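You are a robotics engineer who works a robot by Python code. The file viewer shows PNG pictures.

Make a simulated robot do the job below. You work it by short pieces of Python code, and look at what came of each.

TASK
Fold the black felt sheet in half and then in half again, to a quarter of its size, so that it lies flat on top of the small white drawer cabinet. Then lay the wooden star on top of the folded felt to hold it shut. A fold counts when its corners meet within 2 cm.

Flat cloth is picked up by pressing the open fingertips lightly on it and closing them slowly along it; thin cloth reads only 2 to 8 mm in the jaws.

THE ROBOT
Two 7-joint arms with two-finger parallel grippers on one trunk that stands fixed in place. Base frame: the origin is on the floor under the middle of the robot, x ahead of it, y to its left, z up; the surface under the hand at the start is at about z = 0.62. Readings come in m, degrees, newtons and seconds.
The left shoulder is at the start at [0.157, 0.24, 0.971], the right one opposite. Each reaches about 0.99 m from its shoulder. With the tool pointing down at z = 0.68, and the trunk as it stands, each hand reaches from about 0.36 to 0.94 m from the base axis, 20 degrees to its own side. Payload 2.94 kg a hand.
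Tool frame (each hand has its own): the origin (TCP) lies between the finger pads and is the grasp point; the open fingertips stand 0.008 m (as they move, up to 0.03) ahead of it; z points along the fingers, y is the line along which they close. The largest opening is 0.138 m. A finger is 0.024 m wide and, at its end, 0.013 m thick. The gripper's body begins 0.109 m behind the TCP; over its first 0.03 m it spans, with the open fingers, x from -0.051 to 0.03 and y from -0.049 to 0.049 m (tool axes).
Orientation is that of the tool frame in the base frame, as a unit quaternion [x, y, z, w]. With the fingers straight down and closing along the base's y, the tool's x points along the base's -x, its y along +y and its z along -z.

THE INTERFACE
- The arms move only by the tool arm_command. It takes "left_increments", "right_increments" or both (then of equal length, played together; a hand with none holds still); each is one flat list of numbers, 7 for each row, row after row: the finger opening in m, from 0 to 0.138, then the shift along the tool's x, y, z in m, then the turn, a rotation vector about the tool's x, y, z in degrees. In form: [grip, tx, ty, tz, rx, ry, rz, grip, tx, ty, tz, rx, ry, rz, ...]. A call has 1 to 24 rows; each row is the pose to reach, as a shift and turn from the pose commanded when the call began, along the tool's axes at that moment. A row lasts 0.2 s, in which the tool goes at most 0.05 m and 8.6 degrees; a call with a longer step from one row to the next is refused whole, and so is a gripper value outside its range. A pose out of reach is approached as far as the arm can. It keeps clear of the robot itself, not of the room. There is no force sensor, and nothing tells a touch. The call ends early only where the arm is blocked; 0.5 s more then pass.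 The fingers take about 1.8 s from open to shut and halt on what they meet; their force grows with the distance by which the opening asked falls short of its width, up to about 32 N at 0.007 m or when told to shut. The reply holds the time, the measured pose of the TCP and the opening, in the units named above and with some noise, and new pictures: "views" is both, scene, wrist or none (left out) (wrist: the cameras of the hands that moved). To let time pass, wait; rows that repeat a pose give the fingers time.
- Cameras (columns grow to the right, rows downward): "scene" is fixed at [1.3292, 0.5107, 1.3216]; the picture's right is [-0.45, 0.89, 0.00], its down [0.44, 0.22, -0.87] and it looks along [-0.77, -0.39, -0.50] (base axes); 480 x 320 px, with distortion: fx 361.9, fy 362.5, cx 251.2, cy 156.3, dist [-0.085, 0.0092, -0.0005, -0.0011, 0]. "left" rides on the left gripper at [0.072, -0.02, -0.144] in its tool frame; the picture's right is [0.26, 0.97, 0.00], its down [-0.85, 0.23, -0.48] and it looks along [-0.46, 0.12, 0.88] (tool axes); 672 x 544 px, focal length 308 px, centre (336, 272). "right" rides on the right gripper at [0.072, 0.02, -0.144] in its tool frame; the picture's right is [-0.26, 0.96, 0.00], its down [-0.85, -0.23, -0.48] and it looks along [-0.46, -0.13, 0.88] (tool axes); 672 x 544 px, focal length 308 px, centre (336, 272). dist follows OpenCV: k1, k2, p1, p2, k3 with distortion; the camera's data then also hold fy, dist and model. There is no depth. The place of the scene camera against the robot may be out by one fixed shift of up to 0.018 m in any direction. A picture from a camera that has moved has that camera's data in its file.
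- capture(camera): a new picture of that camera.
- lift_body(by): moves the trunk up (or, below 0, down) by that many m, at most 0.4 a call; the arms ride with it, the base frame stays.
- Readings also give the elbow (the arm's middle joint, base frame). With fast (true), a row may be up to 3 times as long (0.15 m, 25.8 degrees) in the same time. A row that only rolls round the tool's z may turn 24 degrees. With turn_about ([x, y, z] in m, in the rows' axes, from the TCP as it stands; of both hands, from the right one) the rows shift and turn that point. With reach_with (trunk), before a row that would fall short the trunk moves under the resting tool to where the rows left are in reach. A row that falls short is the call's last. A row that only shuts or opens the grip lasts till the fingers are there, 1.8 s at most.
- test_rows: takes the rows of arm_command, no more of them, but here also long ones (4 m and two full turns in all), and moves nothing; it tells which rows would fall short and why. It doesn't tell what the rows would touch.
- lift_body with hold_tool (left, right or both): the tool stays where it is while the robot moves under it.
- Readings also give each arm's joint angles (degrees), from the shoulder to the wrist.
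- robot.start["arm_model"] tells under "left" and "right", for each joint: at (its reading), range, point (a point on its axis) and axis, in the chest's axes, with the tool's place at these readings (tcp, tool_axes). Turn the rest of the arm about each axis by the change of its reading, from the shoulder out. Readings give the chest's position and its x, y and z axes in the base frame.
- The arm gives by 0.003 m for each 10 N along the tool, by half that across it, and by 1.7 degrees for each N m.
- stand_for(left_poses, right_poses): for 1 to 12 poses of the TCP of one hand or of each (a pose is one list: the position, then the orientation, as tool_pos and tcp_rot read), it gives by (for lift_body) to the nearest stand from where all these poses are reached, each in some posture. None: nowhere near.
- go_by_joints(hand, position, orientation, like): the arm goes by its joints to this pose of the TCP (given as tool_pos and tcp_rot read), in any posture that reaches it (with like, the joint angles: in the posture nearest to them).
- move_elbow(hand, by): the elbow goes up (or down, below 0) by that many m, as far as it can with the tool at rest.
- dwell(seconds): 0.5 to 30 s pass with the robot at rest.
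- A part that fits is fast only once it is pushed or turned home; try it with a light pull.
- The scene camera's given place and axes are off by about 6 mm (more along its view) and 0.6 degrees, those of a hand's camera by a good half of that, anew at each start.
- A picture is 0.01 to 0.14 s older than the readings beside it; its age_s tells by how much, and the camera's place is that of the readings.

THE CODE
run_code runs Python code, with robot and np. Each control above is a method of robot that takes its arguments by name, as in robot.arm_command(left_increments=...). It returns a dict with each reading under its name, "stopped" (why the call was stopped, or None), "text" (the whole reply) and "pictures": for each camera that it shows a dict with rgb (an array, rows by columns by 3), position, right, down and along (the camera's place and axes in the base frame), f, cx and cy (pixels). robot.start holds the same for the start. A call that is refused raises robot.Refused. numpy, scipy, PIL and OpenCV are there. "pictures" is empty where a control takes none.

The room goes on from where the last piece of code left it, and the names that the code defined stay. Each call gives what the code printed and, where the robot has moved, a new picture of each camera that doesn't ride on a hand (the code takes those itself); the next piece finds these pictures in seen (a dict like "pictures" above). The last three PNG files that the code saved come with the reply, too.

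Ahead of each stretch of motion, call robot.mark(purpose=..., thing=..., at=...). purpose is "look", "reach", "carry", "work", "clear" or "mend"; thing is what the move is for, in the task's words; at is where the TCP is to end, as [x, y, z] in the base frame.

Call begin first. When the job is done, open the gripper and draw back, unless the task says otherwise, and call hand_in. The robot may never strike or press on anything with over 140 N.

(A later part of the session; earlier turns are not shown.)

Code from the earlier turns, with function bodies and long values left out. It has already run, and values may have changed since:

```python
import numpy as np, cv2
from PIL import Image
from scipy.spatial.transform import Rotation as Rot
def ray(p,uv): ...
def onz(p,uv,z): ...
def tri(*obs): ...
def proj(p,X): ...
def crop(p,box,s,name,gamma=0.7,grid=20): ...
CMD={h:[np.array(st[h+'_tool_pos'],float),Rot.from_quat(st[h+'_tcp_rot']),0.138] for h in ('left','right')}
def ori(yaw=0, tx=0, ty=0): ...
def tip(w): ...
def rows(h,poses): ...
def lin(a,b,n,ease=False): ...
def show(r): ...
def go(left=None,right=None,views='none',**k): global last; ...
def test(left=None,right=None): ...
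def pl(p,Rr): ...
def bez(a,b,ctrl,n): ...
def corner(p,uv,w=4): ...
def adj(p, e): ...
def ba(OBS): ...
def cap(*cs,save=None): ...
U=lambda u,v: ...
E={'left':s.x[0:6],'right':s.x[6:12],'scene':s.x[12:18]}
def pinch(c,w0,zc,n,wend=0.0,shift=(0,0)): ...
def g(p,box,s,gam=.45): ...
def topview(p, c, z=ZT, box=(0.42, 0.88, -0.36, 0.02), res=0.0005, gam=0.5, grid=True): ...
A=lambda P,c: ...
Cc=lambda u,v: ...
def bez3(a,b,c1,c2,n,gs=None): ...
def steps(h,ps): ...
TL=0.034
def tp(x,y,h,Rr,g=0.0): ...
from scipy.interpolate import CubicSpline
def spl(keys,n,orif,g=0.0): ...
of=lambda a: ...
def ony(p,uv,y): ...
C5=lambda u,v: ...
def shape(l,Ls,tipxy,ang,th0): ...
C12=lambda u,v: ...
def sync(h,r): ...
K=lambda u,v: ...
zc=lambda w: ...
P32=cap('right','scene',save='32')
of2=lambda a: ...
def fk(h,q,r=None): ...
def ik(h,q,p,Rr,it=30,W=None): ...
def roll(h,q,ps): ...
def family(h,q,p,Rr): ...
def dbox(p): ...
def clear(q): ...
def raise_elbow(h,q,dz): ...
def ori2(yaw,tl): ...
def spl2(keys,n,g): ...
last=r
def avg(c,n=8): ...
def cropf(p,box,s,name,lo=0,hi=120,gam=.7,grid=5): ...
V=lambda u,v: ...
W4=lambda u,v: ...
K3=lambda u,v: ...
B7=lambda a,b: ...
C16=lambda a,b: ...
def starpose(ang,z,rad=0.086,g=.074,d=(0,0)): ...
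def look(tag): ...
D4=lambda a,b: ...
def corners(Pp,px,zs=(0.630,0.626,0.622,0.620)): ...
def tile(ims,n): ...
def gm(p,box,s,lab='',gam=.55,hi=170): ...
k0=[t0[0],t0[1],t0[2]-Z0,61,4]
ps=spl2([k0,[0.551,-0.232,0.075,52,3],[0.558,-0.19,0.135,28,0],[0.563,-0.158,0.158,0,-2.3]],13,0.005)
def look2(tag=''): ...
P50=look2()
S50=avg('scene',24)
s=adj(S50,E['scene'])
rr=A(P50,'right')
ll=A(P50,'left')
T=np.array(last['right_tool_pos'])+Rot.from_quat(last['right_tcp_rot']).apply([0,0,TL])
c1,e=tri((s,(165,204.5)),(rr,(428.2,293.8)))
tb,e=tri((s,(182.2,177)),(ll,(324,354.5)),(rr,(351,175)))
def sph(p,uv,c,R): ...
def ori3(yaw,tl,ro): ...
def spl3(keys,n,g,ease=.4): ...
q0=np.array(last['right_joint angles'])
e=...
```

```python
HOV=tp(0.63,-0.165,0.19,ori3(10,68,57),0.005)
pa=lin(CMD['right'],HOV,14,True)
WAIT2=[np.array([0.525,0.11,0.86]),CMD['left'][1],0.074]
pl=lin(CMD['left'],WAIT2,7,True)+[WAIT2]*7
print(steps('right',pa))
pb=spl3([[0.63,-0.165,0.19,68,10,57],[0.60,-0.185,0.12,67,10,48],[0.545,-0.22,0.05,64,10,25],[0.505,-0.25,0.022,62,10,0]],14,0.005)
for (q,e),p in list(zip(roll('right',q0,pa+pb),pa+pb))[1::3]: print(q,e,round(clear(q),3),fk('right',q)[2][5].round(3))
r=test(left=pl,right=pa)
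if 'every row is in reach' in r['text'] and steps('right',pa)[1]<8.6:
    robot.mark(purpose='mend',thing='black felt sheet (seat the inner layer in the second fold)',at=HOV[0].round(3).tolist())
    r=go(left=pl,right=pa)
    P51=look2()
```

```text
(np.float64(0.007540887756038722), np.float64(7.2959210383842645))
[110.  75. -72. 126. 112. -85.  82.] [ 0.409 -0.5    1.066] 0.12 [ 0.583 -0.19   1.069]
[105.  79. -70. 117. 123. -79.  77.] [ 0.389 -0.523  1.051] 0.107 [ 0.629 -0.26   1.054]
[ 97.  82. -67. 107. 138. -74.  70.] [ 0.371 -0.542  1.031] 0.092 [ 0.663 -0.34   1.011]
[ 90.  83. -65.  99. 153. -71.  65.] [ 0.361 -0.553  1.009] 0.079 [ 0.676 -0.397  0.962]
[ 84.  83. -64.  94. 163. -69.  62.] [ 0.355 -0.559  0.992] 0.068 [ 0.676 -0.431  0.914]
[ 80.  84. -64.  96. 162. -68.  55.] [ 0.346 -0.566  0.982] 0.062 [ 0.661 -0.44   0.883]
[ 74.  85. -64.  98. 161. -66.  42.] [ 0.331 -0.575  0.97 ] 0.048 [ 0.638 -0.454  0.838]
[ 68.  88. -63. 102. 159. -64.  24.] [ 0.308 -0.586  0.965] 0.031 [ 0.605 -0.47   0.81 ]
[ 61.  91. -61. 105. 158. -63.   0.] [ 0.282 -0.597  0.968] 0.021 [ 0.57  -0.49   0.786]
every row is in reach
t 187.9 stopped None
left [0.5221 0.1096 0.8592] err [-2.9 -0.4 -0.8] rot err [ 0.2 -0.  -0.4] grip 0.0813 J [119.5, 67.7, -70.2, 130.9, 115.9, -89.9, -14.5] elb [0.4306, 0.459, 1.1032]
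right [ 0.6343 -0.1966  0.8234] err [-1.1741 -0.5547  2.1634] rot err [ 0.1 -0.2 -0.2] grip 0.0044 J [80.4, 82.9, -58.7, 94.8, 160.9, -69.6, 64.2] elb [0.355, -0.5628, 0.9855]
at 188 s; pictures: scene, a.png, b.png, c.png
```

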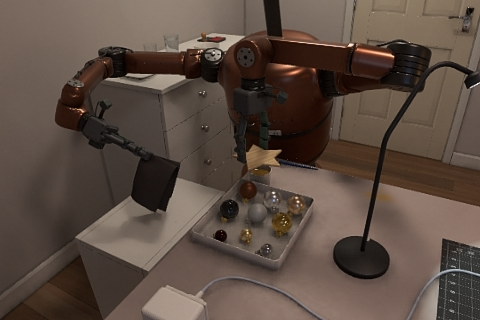

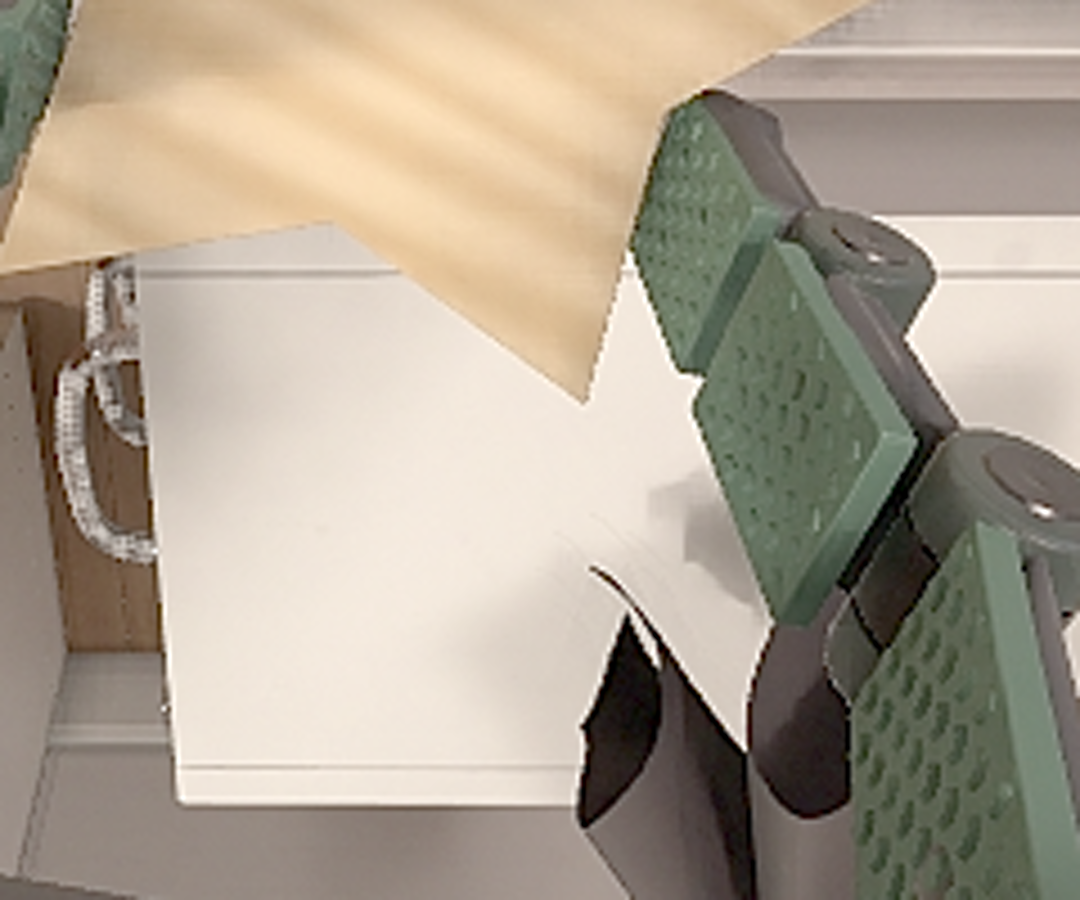

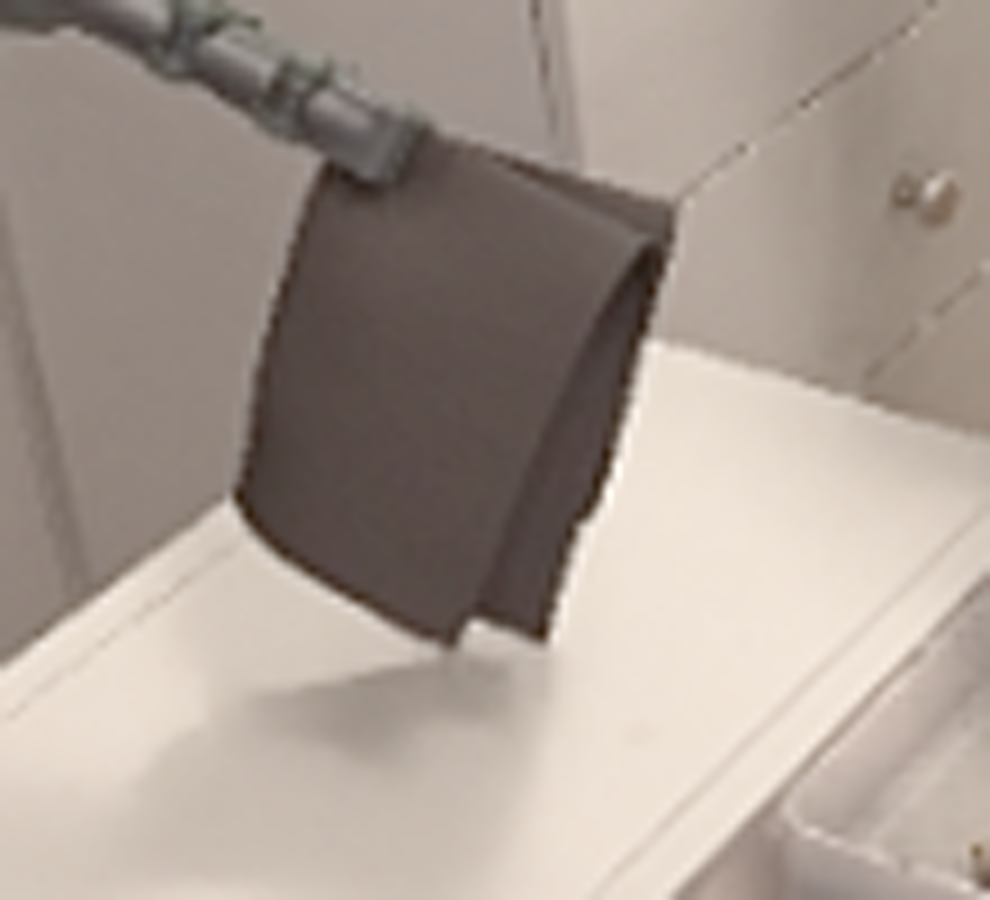

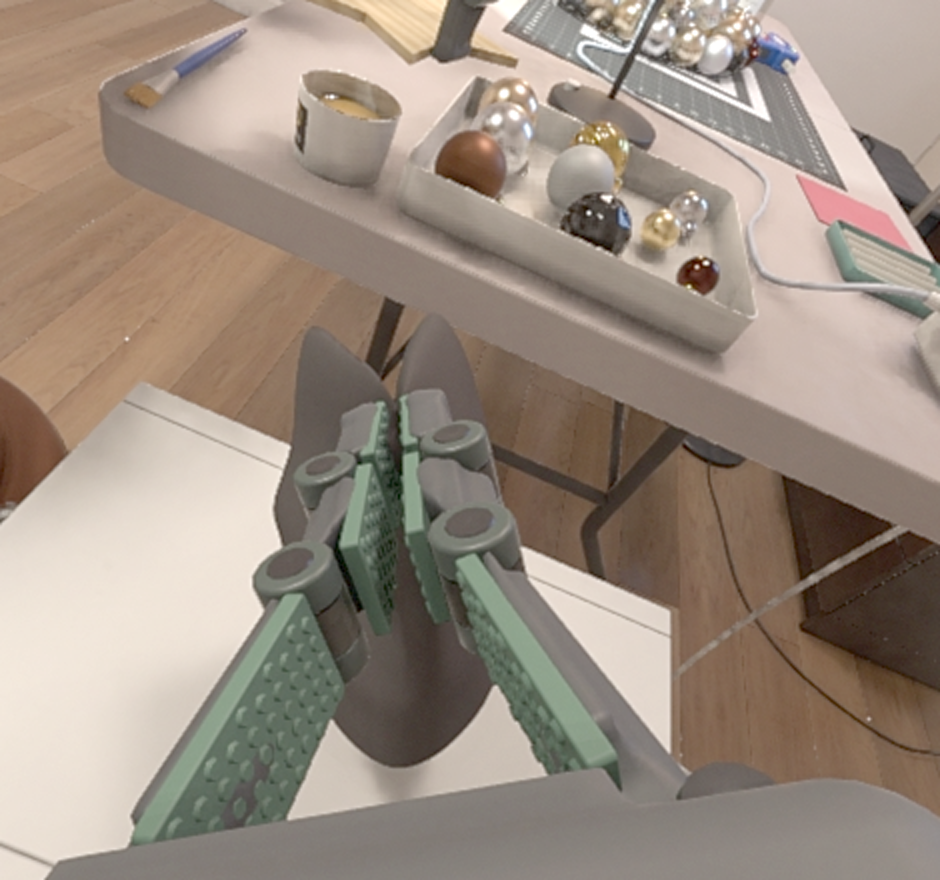

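```python
S51=avg('scene',24);L51=avg('left',6)
cropf(S51,(122,150,192,218),15,'a.png',lo=5,hi=80,gam=.6)
cropf(L51,(360,325,470,455),8,'b.png',lo=0,hi=110,gam=.55,grid=10)
```

```text
at 188 s; pictures: a.png, b.png
```

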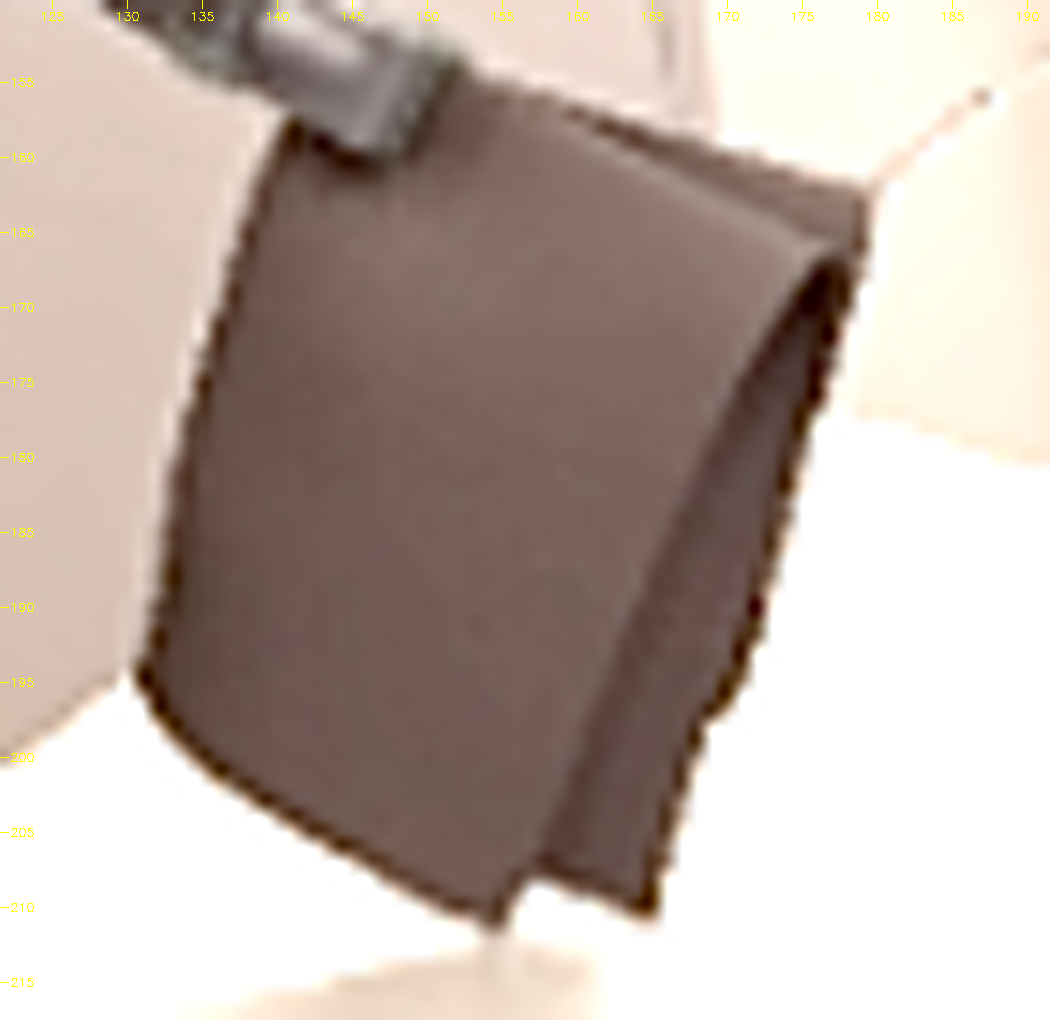

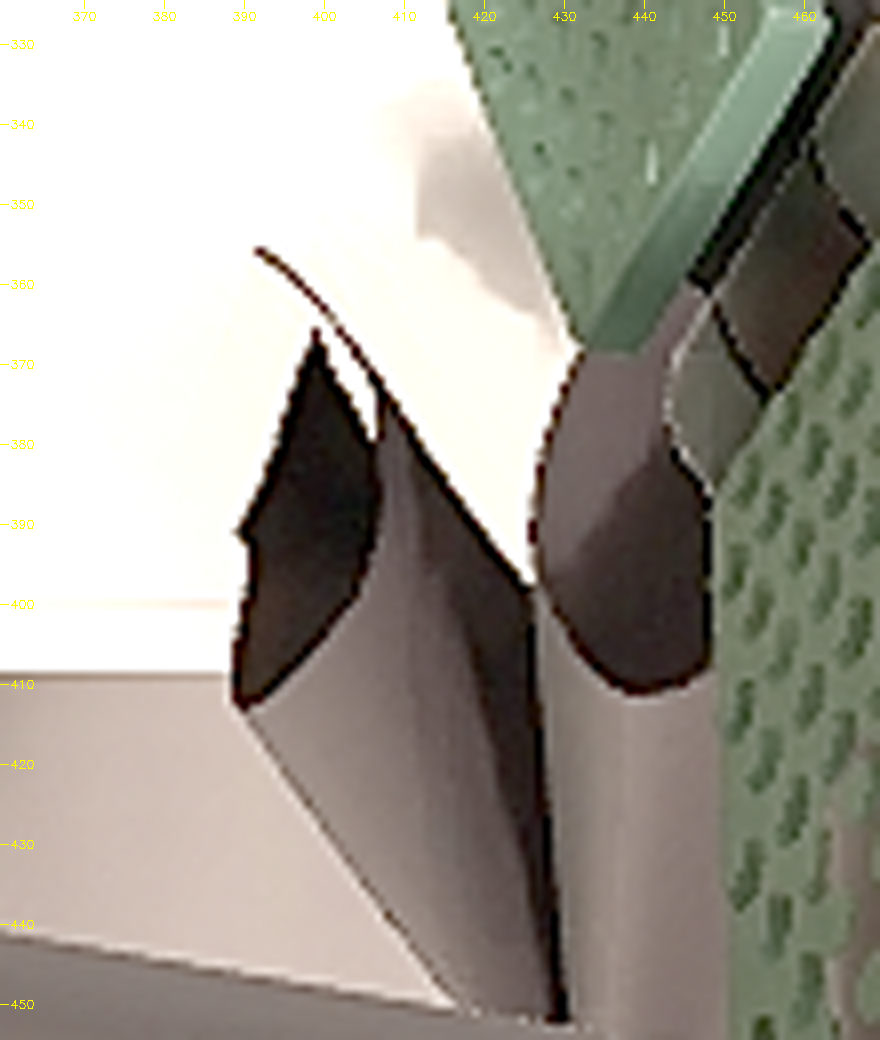

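```python
s=adj(S51,E['scene']);ll=adj(L51,E['left']);rr=A(P51,'right')
T=np.array(last['right_tool_pos'])+Rot.from_quat(last['right_tcp_rot']).apply([0,0,TL]);print('tip',T)
c3,e=tri((s,(165,210.7)),(ll,(391.5,355.5)));print('c3',c3,e,np.linalg.norm(c3-T))
jg,e=tri((s,(170.5,196)),(ll,(389.5,391)));print('jog',jg,e,np.linalg.norm(jg-T))
ka,e=tri((s,(179.3,162.5)),(ll,(390,413)),(rr,(130+315/2,30+325/2)));print('kinkA',ka,e,np.linalg.norm(ka-T))
kb,e=tri((s,(177.5,166)),(ll,(439,411)),(rr,(130+437/2,30+314/2)));print('kinkB',kb,e,np.linalg.norm(kb-T))
for R_ in (.155,.165,.175):
    c4=sph(ll,(399,365.5),T,R_)[1];print(R_,'c4',c4,proj(s,c4),'c1',sph(s,(154.6,211.6),T,R_))
print('apex',tri((s,(130.7,194.5)),(rr,(130+398/2,30+767/2))))
```

```text
tip [ 0.629  -0.1655  0.8107]
c3 [ 0.6141 -0.1752  0.6074] [0.0143, 0.0143] 0.20408074839095464
jog [ 0.6002 -0.1604  0.6766] [0.0269, 0.0269] 0.13723780213759365
kinkA [ 0.5794 -0.1083  0.7825] [0.0049, 0.0023, 0.0033] 0.08078856339327084
kinkB [ 0.6224 -0.0841  0.7975] [0.0031, 0.0033, 0.0018] 0.08275198175863573
0.155 c4 [ 0.6177 -0.1691  0.6561] [[161.0694 196.2967]] c1 [array([ 0.7126, -0.1125,  0.6811]), array([ 0.7126, -0.1125,  0.6811])]
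0.165 c4 [ 0.6204 -0.1789  0.6465] [[158.5043 198.3866]] c1 [array([ 0.7267, -0.0983,  0.696 ]), array([ 0.6985, -0.1268,  0.6662])]
0.175 c4 [ 0.6229 -0.1882  0.6373] [[156.1013 200.3448]] c1 [array([ 0.7483, -0.0763,  0.7189]), array([ 0.6768, -0.1488,  0.6432])]
apex (array([ 0.6823, -0.2251,  0.6876]), [0.0044, 0.0044])
at 188 s; pictures: none, as the robot has not moved
```

```python
for a in [(170.3,196.6),(171,195)]:
  for b in [(391.5,355.5),(399,365.5),(389.5,391)]:
    X,e=tri((s,a),(ll,b));print(a,b,X,e,np.linalg.norm(X-T).round(3))
for R_ in (.16,.17,.18):
    print(R_,'c2',sph(s,(165,210.7),T,R_),'c1',sph(s,(154.6,211.6),T,R_),'c3',sph(ll,(391.5,355.5),T,R_)[1],'c4',sph(ll,(399,365.5),T,R_)[1])
crop(P51['right'],(240,160,420,430),4,'a.png',gamma=.55)
```

```text
(170.3, 196.6) (391.5, 355.5) [ 0.6039 -0.1448  0.6563] [0.0025, 0.0025] 0.158
(170.3, 196.6) (399, 365.5) [ 0.6123 -0.1419  0.6695] [0.0095, 0.0095] 0.144
(170.3, 196.6) (389.5, 391) [ 0.6006 -0.1615  0.6748] [0.0276, 0.0276] 0.139
(171, 195) (391.5, 355.5) [ 0.6027 -0.1411  0.6619] [0.0013, 0.0013] 0.153
(171, 195) (399, 365.5) [ 0.611  -0.1384  0.6748] [0.0083, 0.0083] 0.14
(171, 195) (389.5, 391) [ 0.5994 -0.1579  0.6798] [0.026, 0.026] 0.134
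0.16 c2 [array([ 0.6933, -0.0901,  0.6789]), array([ 0.6933, -0.0901,  0.6789])] c1 [array([ 0.7126, -0.1125,  0.6811]), array([ 0.7126, -0.1125,  0.6811])] c3 [ 0.6051 -0.1512  0.6531] c4 [ 0.619  -0.1741  0.6512]
0.17 c2 [array([ 0.7174, -0.0673,  0.7037]), array([ 0.6693, -0.1129,  0.6541])] c1 [array([ 0.7396, -0.0852,  0.7097]), array([ 0.6856, -0.1399,  0.6524])] c3 [ 0.6077 -0.1618  0.6421] c4 [ 0.6217 -0.1836  0.6418]
0.18 c2 [array([ 0.7353, -0.0504,  0.7222]), array([ 0.6513, -0.1299,  0.6357])] c1 [array([ 0.7555, -0.0691,  0.7265]), array([ 0.6697, -0.156 ,  0.6356])] c3 [ 0.6102 -0.1716  0.6318] c4 [ 0.6242 -0.1927  0.6328]
at 188 s; pictures: a.png
```

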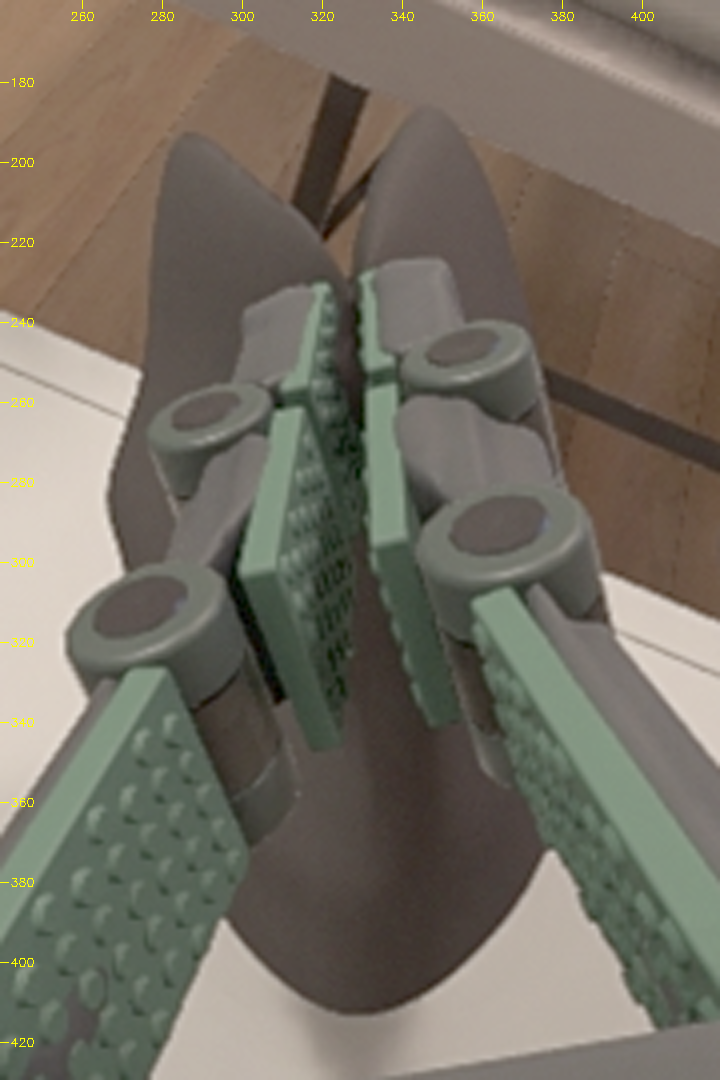

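```python
q0=np.array(last['right_joint angles'])
pa=lin(CMD['right'],tp(0.615,-0.212,0.135,ori3(4,24,8),0.005),10,False)
pb=spl3([[0.615,-0.212,0.135,24,4,8],[0.603,-0.212,0.103,17,3,0],[0.585,-0.190,0.082,13,2,0],[0.568,-0.165,0.066,9,1,0]],7,0.005,ease=0)
ps=pa+pb
print(steps('right',ps))
for (q,e),p in list(zip(roll('right',q0,ps),ps))[1::2]: w=fk('right',q)[2][5];print(q,e,round(clear(q),3),w.round(3),round(0.4306+0.522+e[0]+w[0],3))
r=test(right=ps)
if 'every row is in reach' in r['text'] and steps('right',ps)[1]<8.6:
    robot.mark(purpose='mend',thing='black felt sheet (spread the half-folded sheet again)',at=ps[-1][0].round(3).tolist())
    r=go(right=ps)
    P52=look2()
```

```text
(np.float64(0.016086965356850527), np.float64(6.189885666874442))
[ 84.  83. -59.  97. 152. -72.  62.] [ 0.356 -0.558  0.992] 0.07 [ 0.679 -0.418  0.952] 1.987
[ 87.  83. -60. 100. 144. -73.  60.] [ 0.357 -0.557  1.002] 0.075 [ 0.677 -0.4    0.975] 1.987
[ 89.  84. -61. 105. 135. -73.  58.] [ 0.356 -0.556  1.011] 0.079 [ 0.666 -0.382  0.993] 1.974
[ 91.  85. -62. 111. 126. -73.  57.] [ 0.352 -0.557  1.019] 0.084 [ 0.648 -0.359  1.01 ] 1.953
[ 92.  86. -63. 118. 117. -72.  57.] [ 0.347 -0.559  1.025] 0.086 [ 0.623 -0.333  1.017] 1.923
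[ 92.  84. -65. 123. 109. -73.  56.] [ 0.356 -0.555  1.02 ] 0.084 [ 0.608 -0.299  1.002] 1.917
[ 92.  82. -67. 127. 103. -74.  63.] [ 0.369 -0.547  1.014] 0.082 [ 0.593 -0.27   0.987] 1.915
[ 93.  78. -69. 131.  99. -75.  72.] [ 0.388 -0.534  1.007] 0.082 [ 0.574 -0.228  0.975] 1.915
every row is in reach
t 192.0 stopped None
left [0.5221 0.1105 0.859 ] err [-2.9  0.5 -1. ] rot err [ 0.2 -0.  -0.4] grip 0.0813 J [118.5, 67.4, -70.8, 131.0, 114.9, -89.3, -14.6] elb [0.4309, 0.4558, 1.1092]
right [ 0.5696 -0.1696  0.7192] err [1.5072 0.718  1.1186] rot err [ 0.1 -0.2  0. ] grip 0.0039 J [87.9, 74.3, -64.5, 131.6, 94.5, -78.8, 76.2] elb [0.4, -0.5279, 0.9896]
at 192 s; pictures: scene, a.png, b.png, c.png
```

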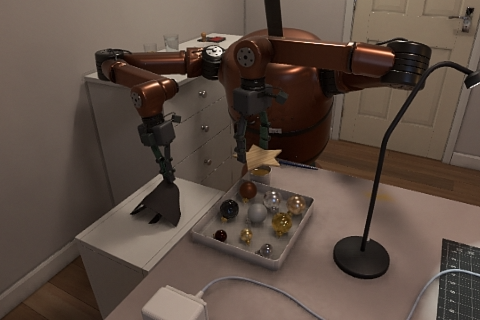

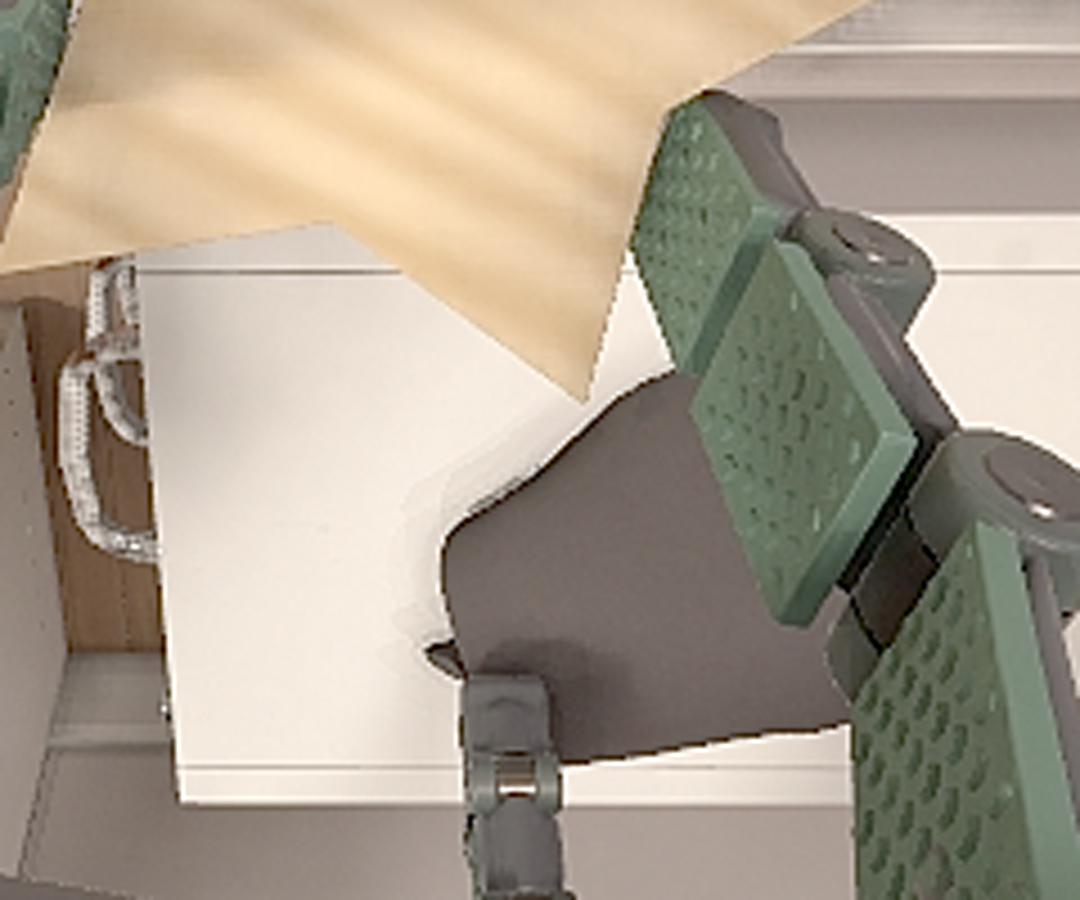

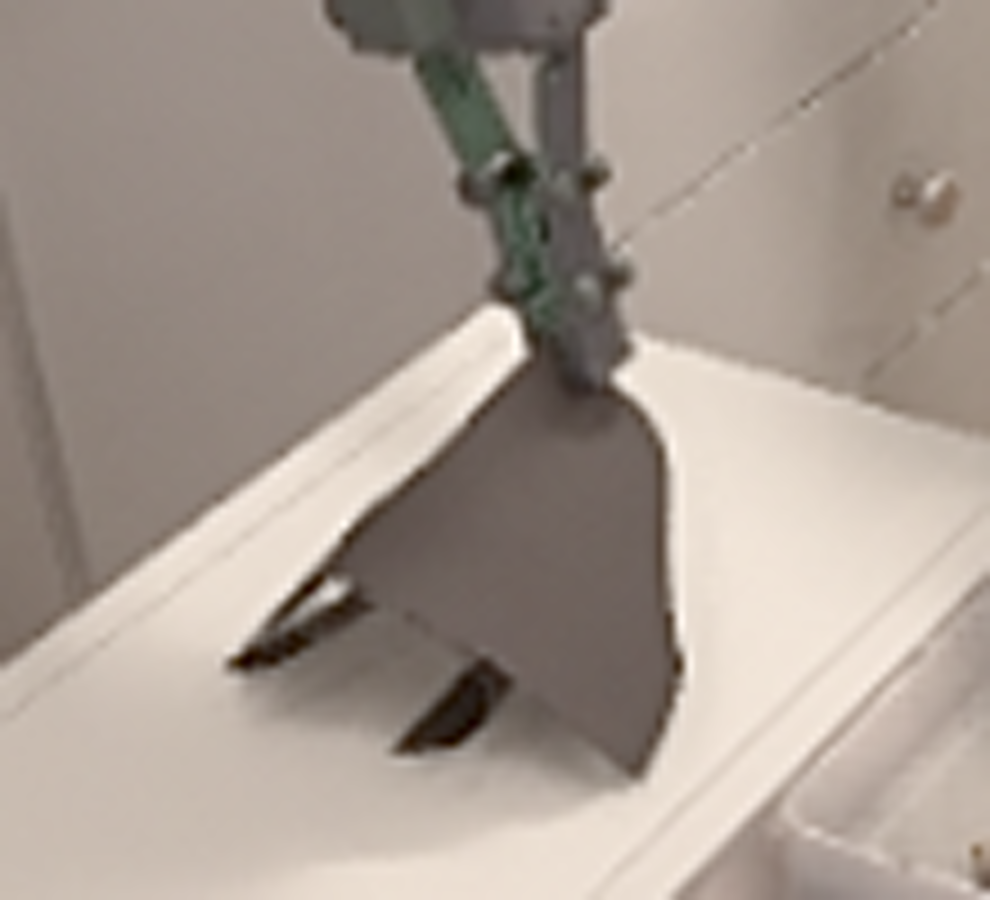

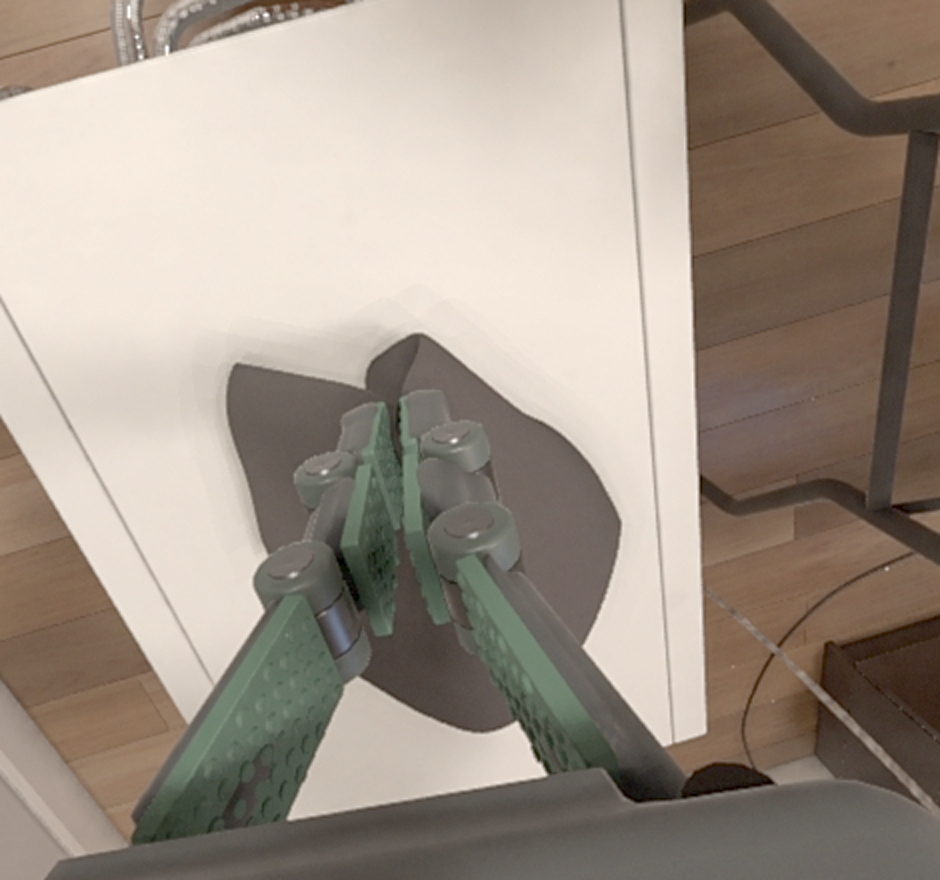

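```python
S52=avg('scene',20);s=adj(S52,E['scene']);ll=A(P52,'left');rr=A(P52,'right')
cropf(S52,(122,170,192,232),16,'a.png',lo=5,hi=90,gam=.6)
print('c2',onz(s,(105+395/9,140+750/9),0.621),'c3',onz(s,(105+228/9,140+665/9),0.621),'c1',tri((s,(105+640/9,140+780/9)),(rr,(130+620/2,30+523/2))))
print('tubeB',tri((ll,(260+445/4.5,230+540/4.5)),(rr,(130+420/2,30+335/2))),'tubeA',tri((ll,(260+425/4.5,230+650/4.5)),(rr,(130+237/2,30+363/2))))
crop(P52['right'],(220,170,470,420),4,'b.png',gamma=.5)
```

```text
c2 [ 0.709  -0.1483  0.621 ] c3 [ 0.7003 -0.2311  0.621 ] c1 (array([ 0.6784, -0.0703,  0.6151]), [0.0005, 0.0005])
tubeB (array([ 0.5536, -0.1494,  0.6424]), [0.0021, 0.0021]) tubeA (array([ 0.5486, -0.2179,  0.6273]), [0.0028, 0.0028])
at 192 s; pictures: a.png, b.png
```

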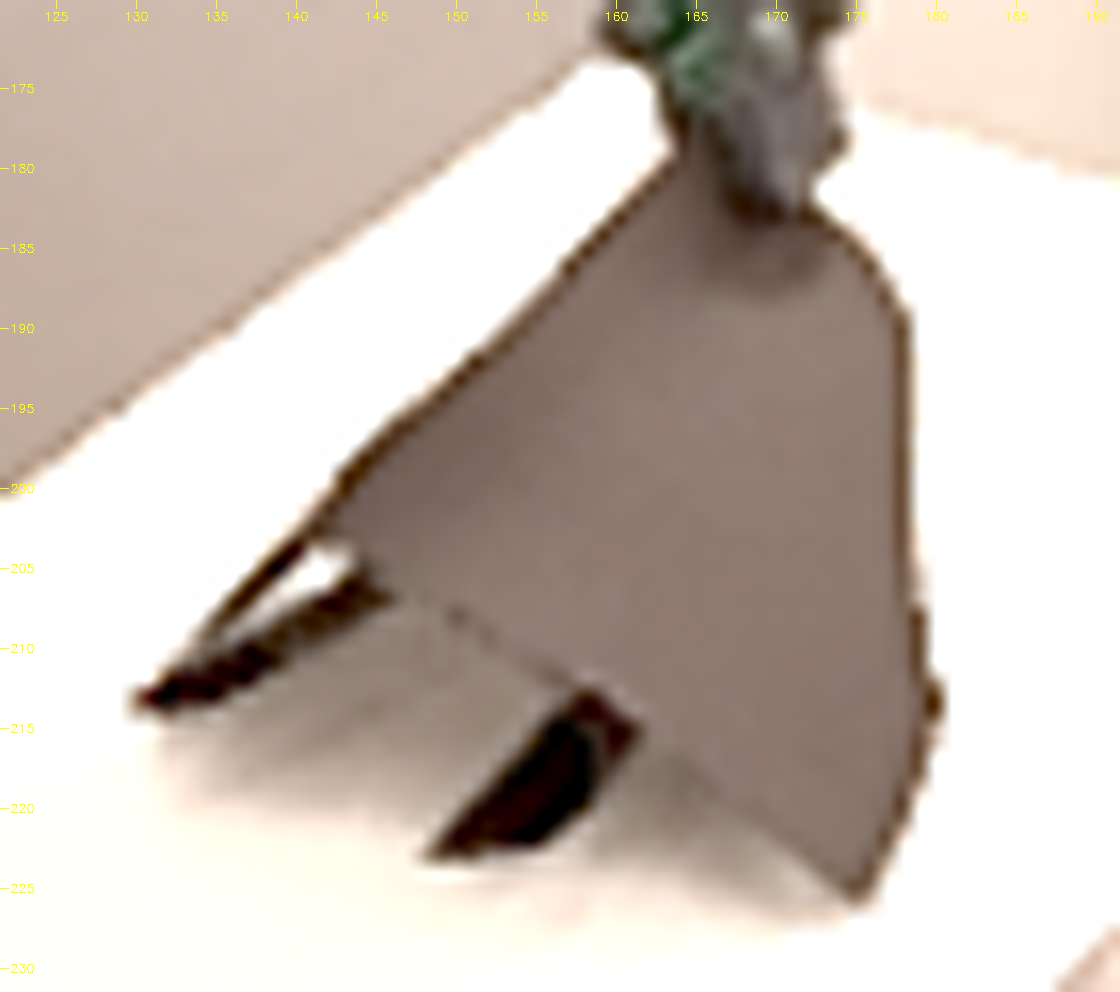

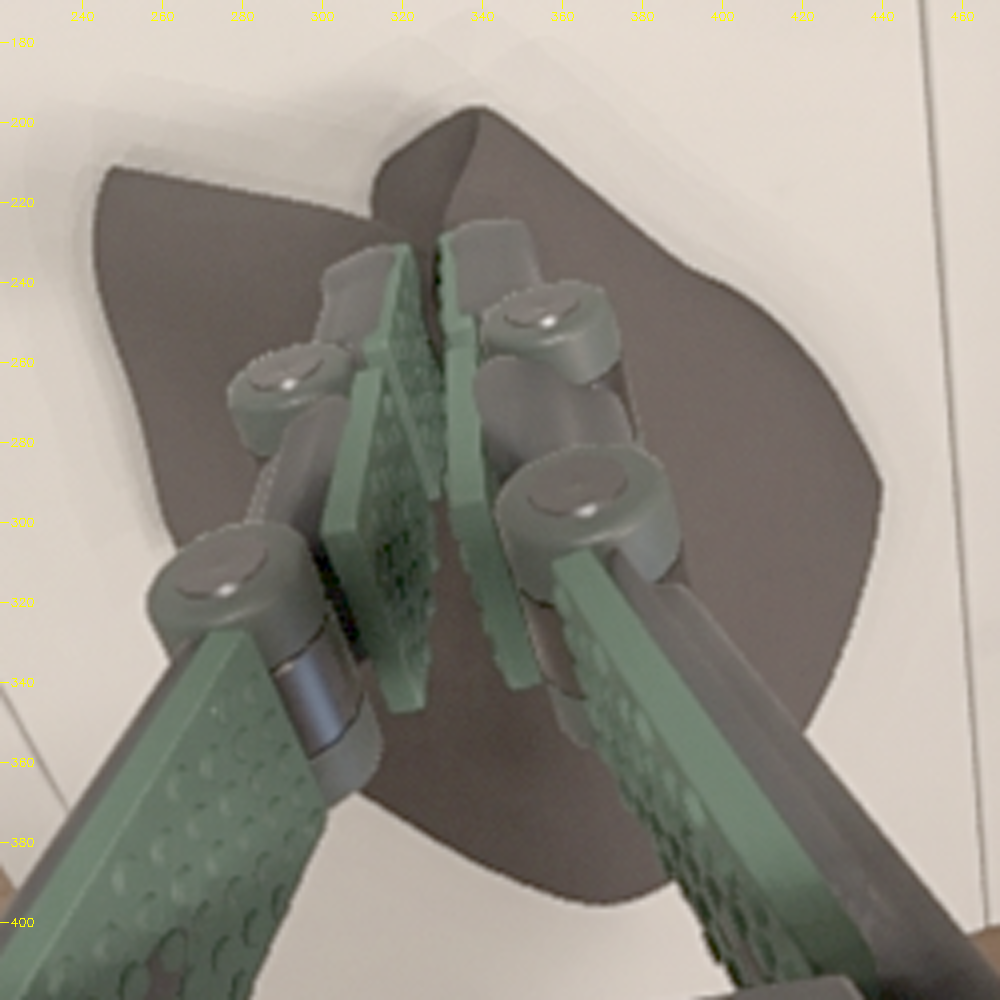

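```python
q0=np.array(last['right_joint angles'])
ps=lin(CMD['right'],tp(0.563,-0.160,0.074,ori3(1,52,0),0.005),7,True)
print(steps('right',ps))
for (q,e),p in list(zip(roll('right',q0,ps),ps))[::2]: w=fk('right',q)[2][5];print(q,e,round(clear(q),3),w.round(3),round(0.4306+0.522+e[0]+w[0],3))
r=test(right=ps)
if 'every row is in reach' in r['text'] and steps('right',ps)[1]<8.6:
    robot.mark(purpose='mend',thing='black felt sheet (free the tucked half)',at=ps[-1][0].round(3).tolist())
    r=go(right=ps)
    P53=look2()
```

```text
(np.float64(0.0032386842295288867), np.float64(7.8556286514893285))
[ 86.  77. -63. 132.  96. -75.  73.] [ 0.385 -0.538  0.986] 0.074 [ 0.567 -0.231  0.972] 1.904
[ 78.  84. -59. 131. 104. -62.  62.] [ 0.342 -0.567  0.987] 0.068 [ 0.566 -0.293  0.946] 1.861
[ 69.  89. -55. 127. 119. -50.  43.] [ 0.306 -0.586  0.985] 0.047 [ 0.565 -0.356  0.906] 1.824
[ 62.  89. -51. 122. 134. -47.  27.] [ 0.292 -0.593  0.975] 0.03 [ 0.566 -0.388  0.868] 1.811
every row is in reach
t 193.9 stopped None
left [0.5223 0.1106 0.8588] err [-2.7  0.6 -1.2] rot err [ 0.2 -0.  -0.4] grip 0.0813 J [118.5, 67.4, -70.8, 131.0, 114.9, -89.3, -14.6] elb [0.4312, 0.4556, 1.1101]
right [ 0.5632 -0.1877  0.714 ] err [-0.2676 -0.9117  0.5675] rot err [ 0.2 -0.2  0. ] grip 0.0039 J [61.0, 89.2, -49.5, 122.0, 133.4, -47.1, 26.6] elb [0.29, -0.5928, 0.9738]
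at 194 s; pictures: scene, a.png, b.png, c.png
```

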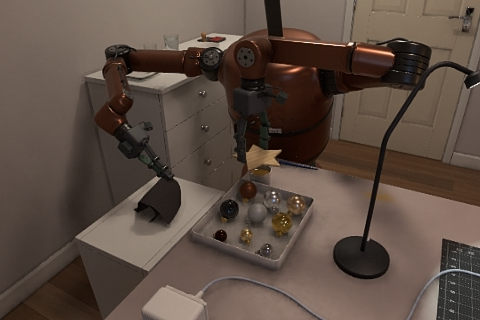

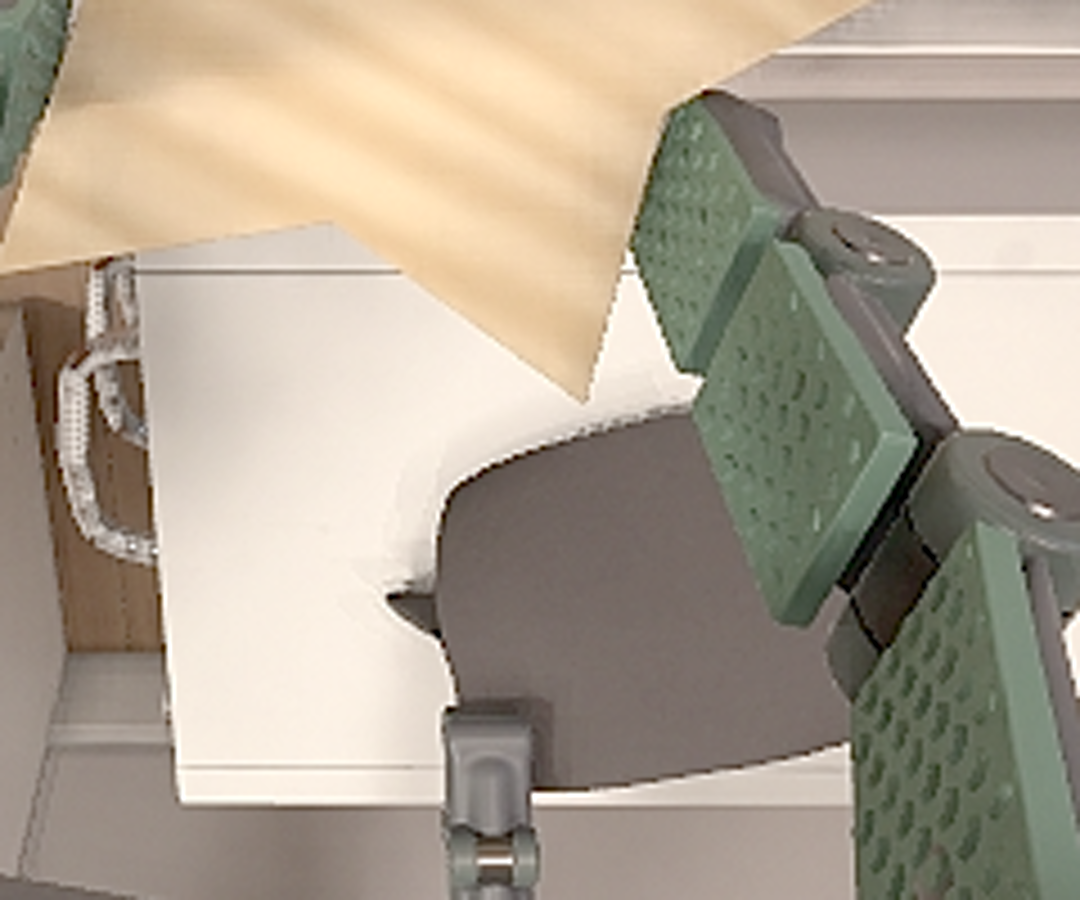

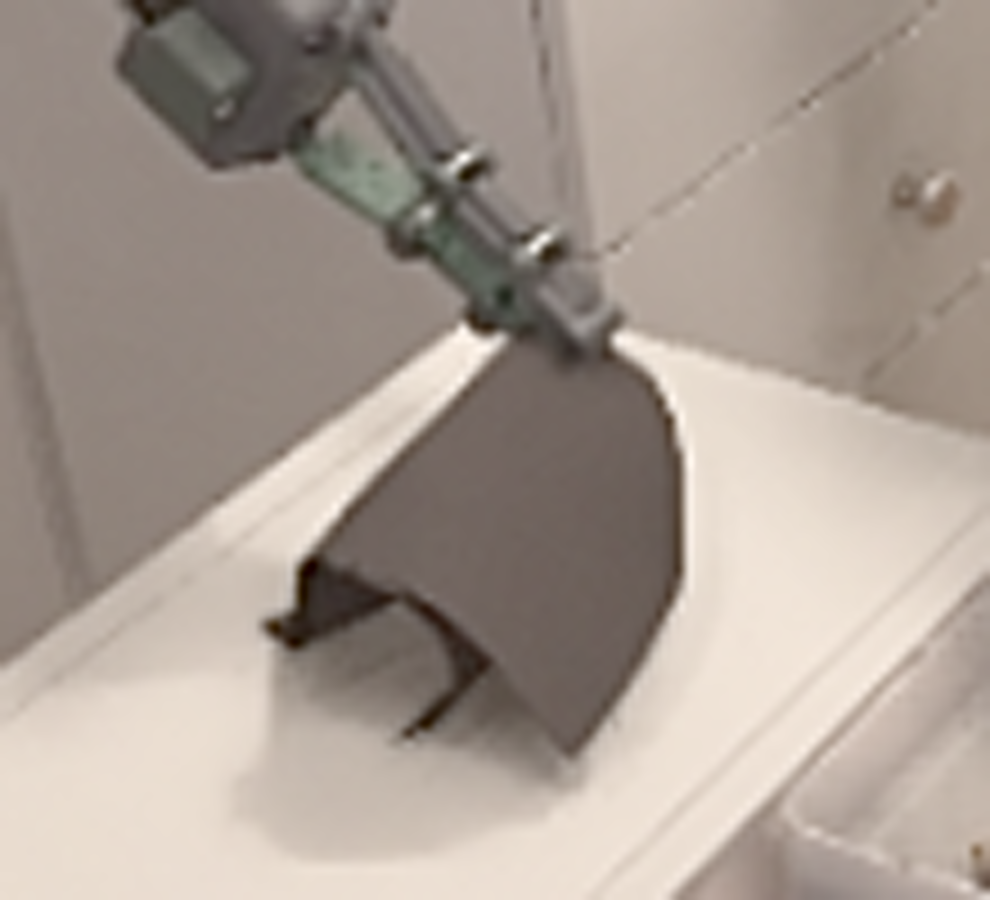

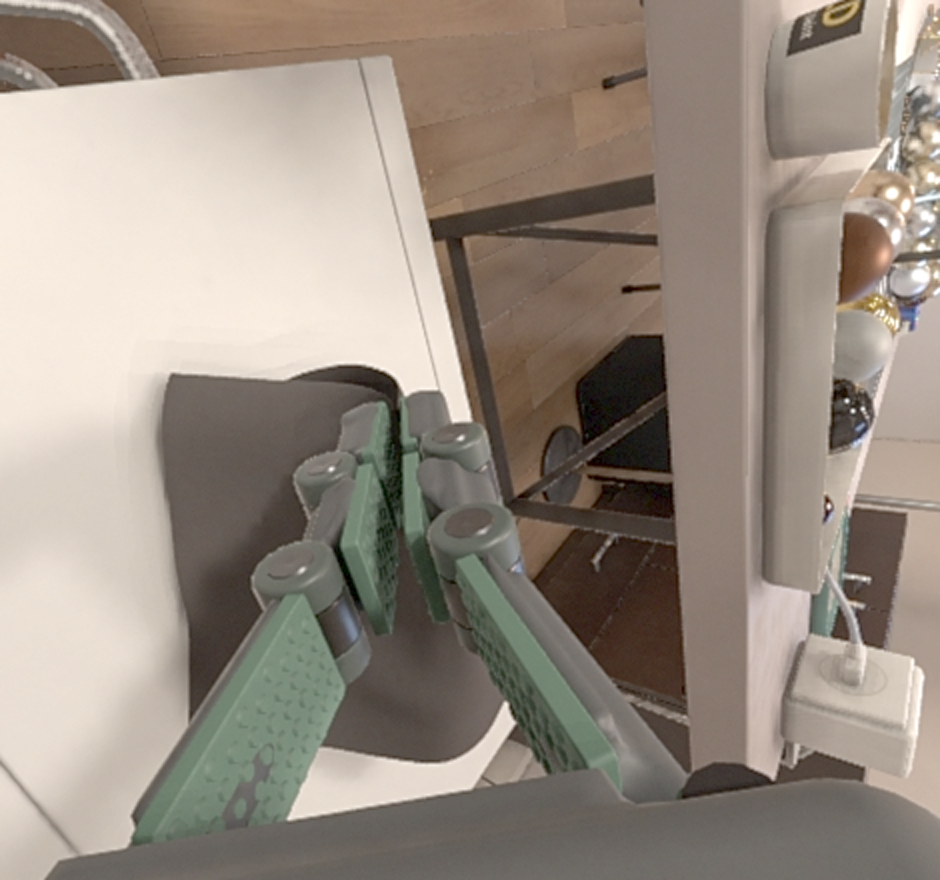

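```python
S53=avg('scene',20);s=adj(S53,E['scene']);ll=A(P53,'left');rr=A(P53,'right')
cropf(S53,(122,168,192,230),16,'a.png',lo=5,hi=90,gam=.6)
T=np.array(last['right_tool_pos'])+Rot.from_quat(last['right_tcp_rot']).apply([0,0,TL]);print('tip',T)
print('c2',onz(s,(105+400/9,140+738/9),0.621),'c3',onz(s,(105+265/9,140+627/9),0.621),onz(s,(105+297/9,140+648/9),0.621),'c1',onz(s,(105+570/9,140+757/9),0.621))
print('tubeA',tri((ll,(260+385/4.5,230+597/4.5)),(rr,(130+172/2,30+375/2))))
for z in (0.62,0.63,0.64): X=onz(ll,(260+450/4.5,230+495/4.5),z);print('tubeB',X,proj(s,X),proj(rr,X))
crop(P53['right'],(190,180,420,430),4,'b.png',gamma=.45)
cropf(P53['left'],(335,305,465,420),8,'c.png',lo=0,hi=130,gam=.55,grid=10)
```

```text
tip [ 0.5628 -0.1608  0.6932]
c2 [ 0.7033 -0.1509  0.621 ] c3 [ 0.6778 -0.2344  0.621 ] [ 0.6817 -0.2159  0.621 ] c1 [ 0.6848 -0.0932  0.621 ]
tubeA (array([ 0.5348, -0.1914,  0.627 ]), [0.0013, 0.0013])
tubeB [ 0.5591 -0.1492  0.62  ] [[178.277  197.5265]] [[269.6549 226.9686]]
tubeB [ 0.5581 -0.1405  0.63  ] [[180.2689 195.6079]] [[285.2744 221.5214]]
tubeB [ 0.557  -0.1318  0.64  ] [[182.2877 193.6635]] [[301.0618 216.0157]]
at 194 s; pictures: a.png, b.png, c.png
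```

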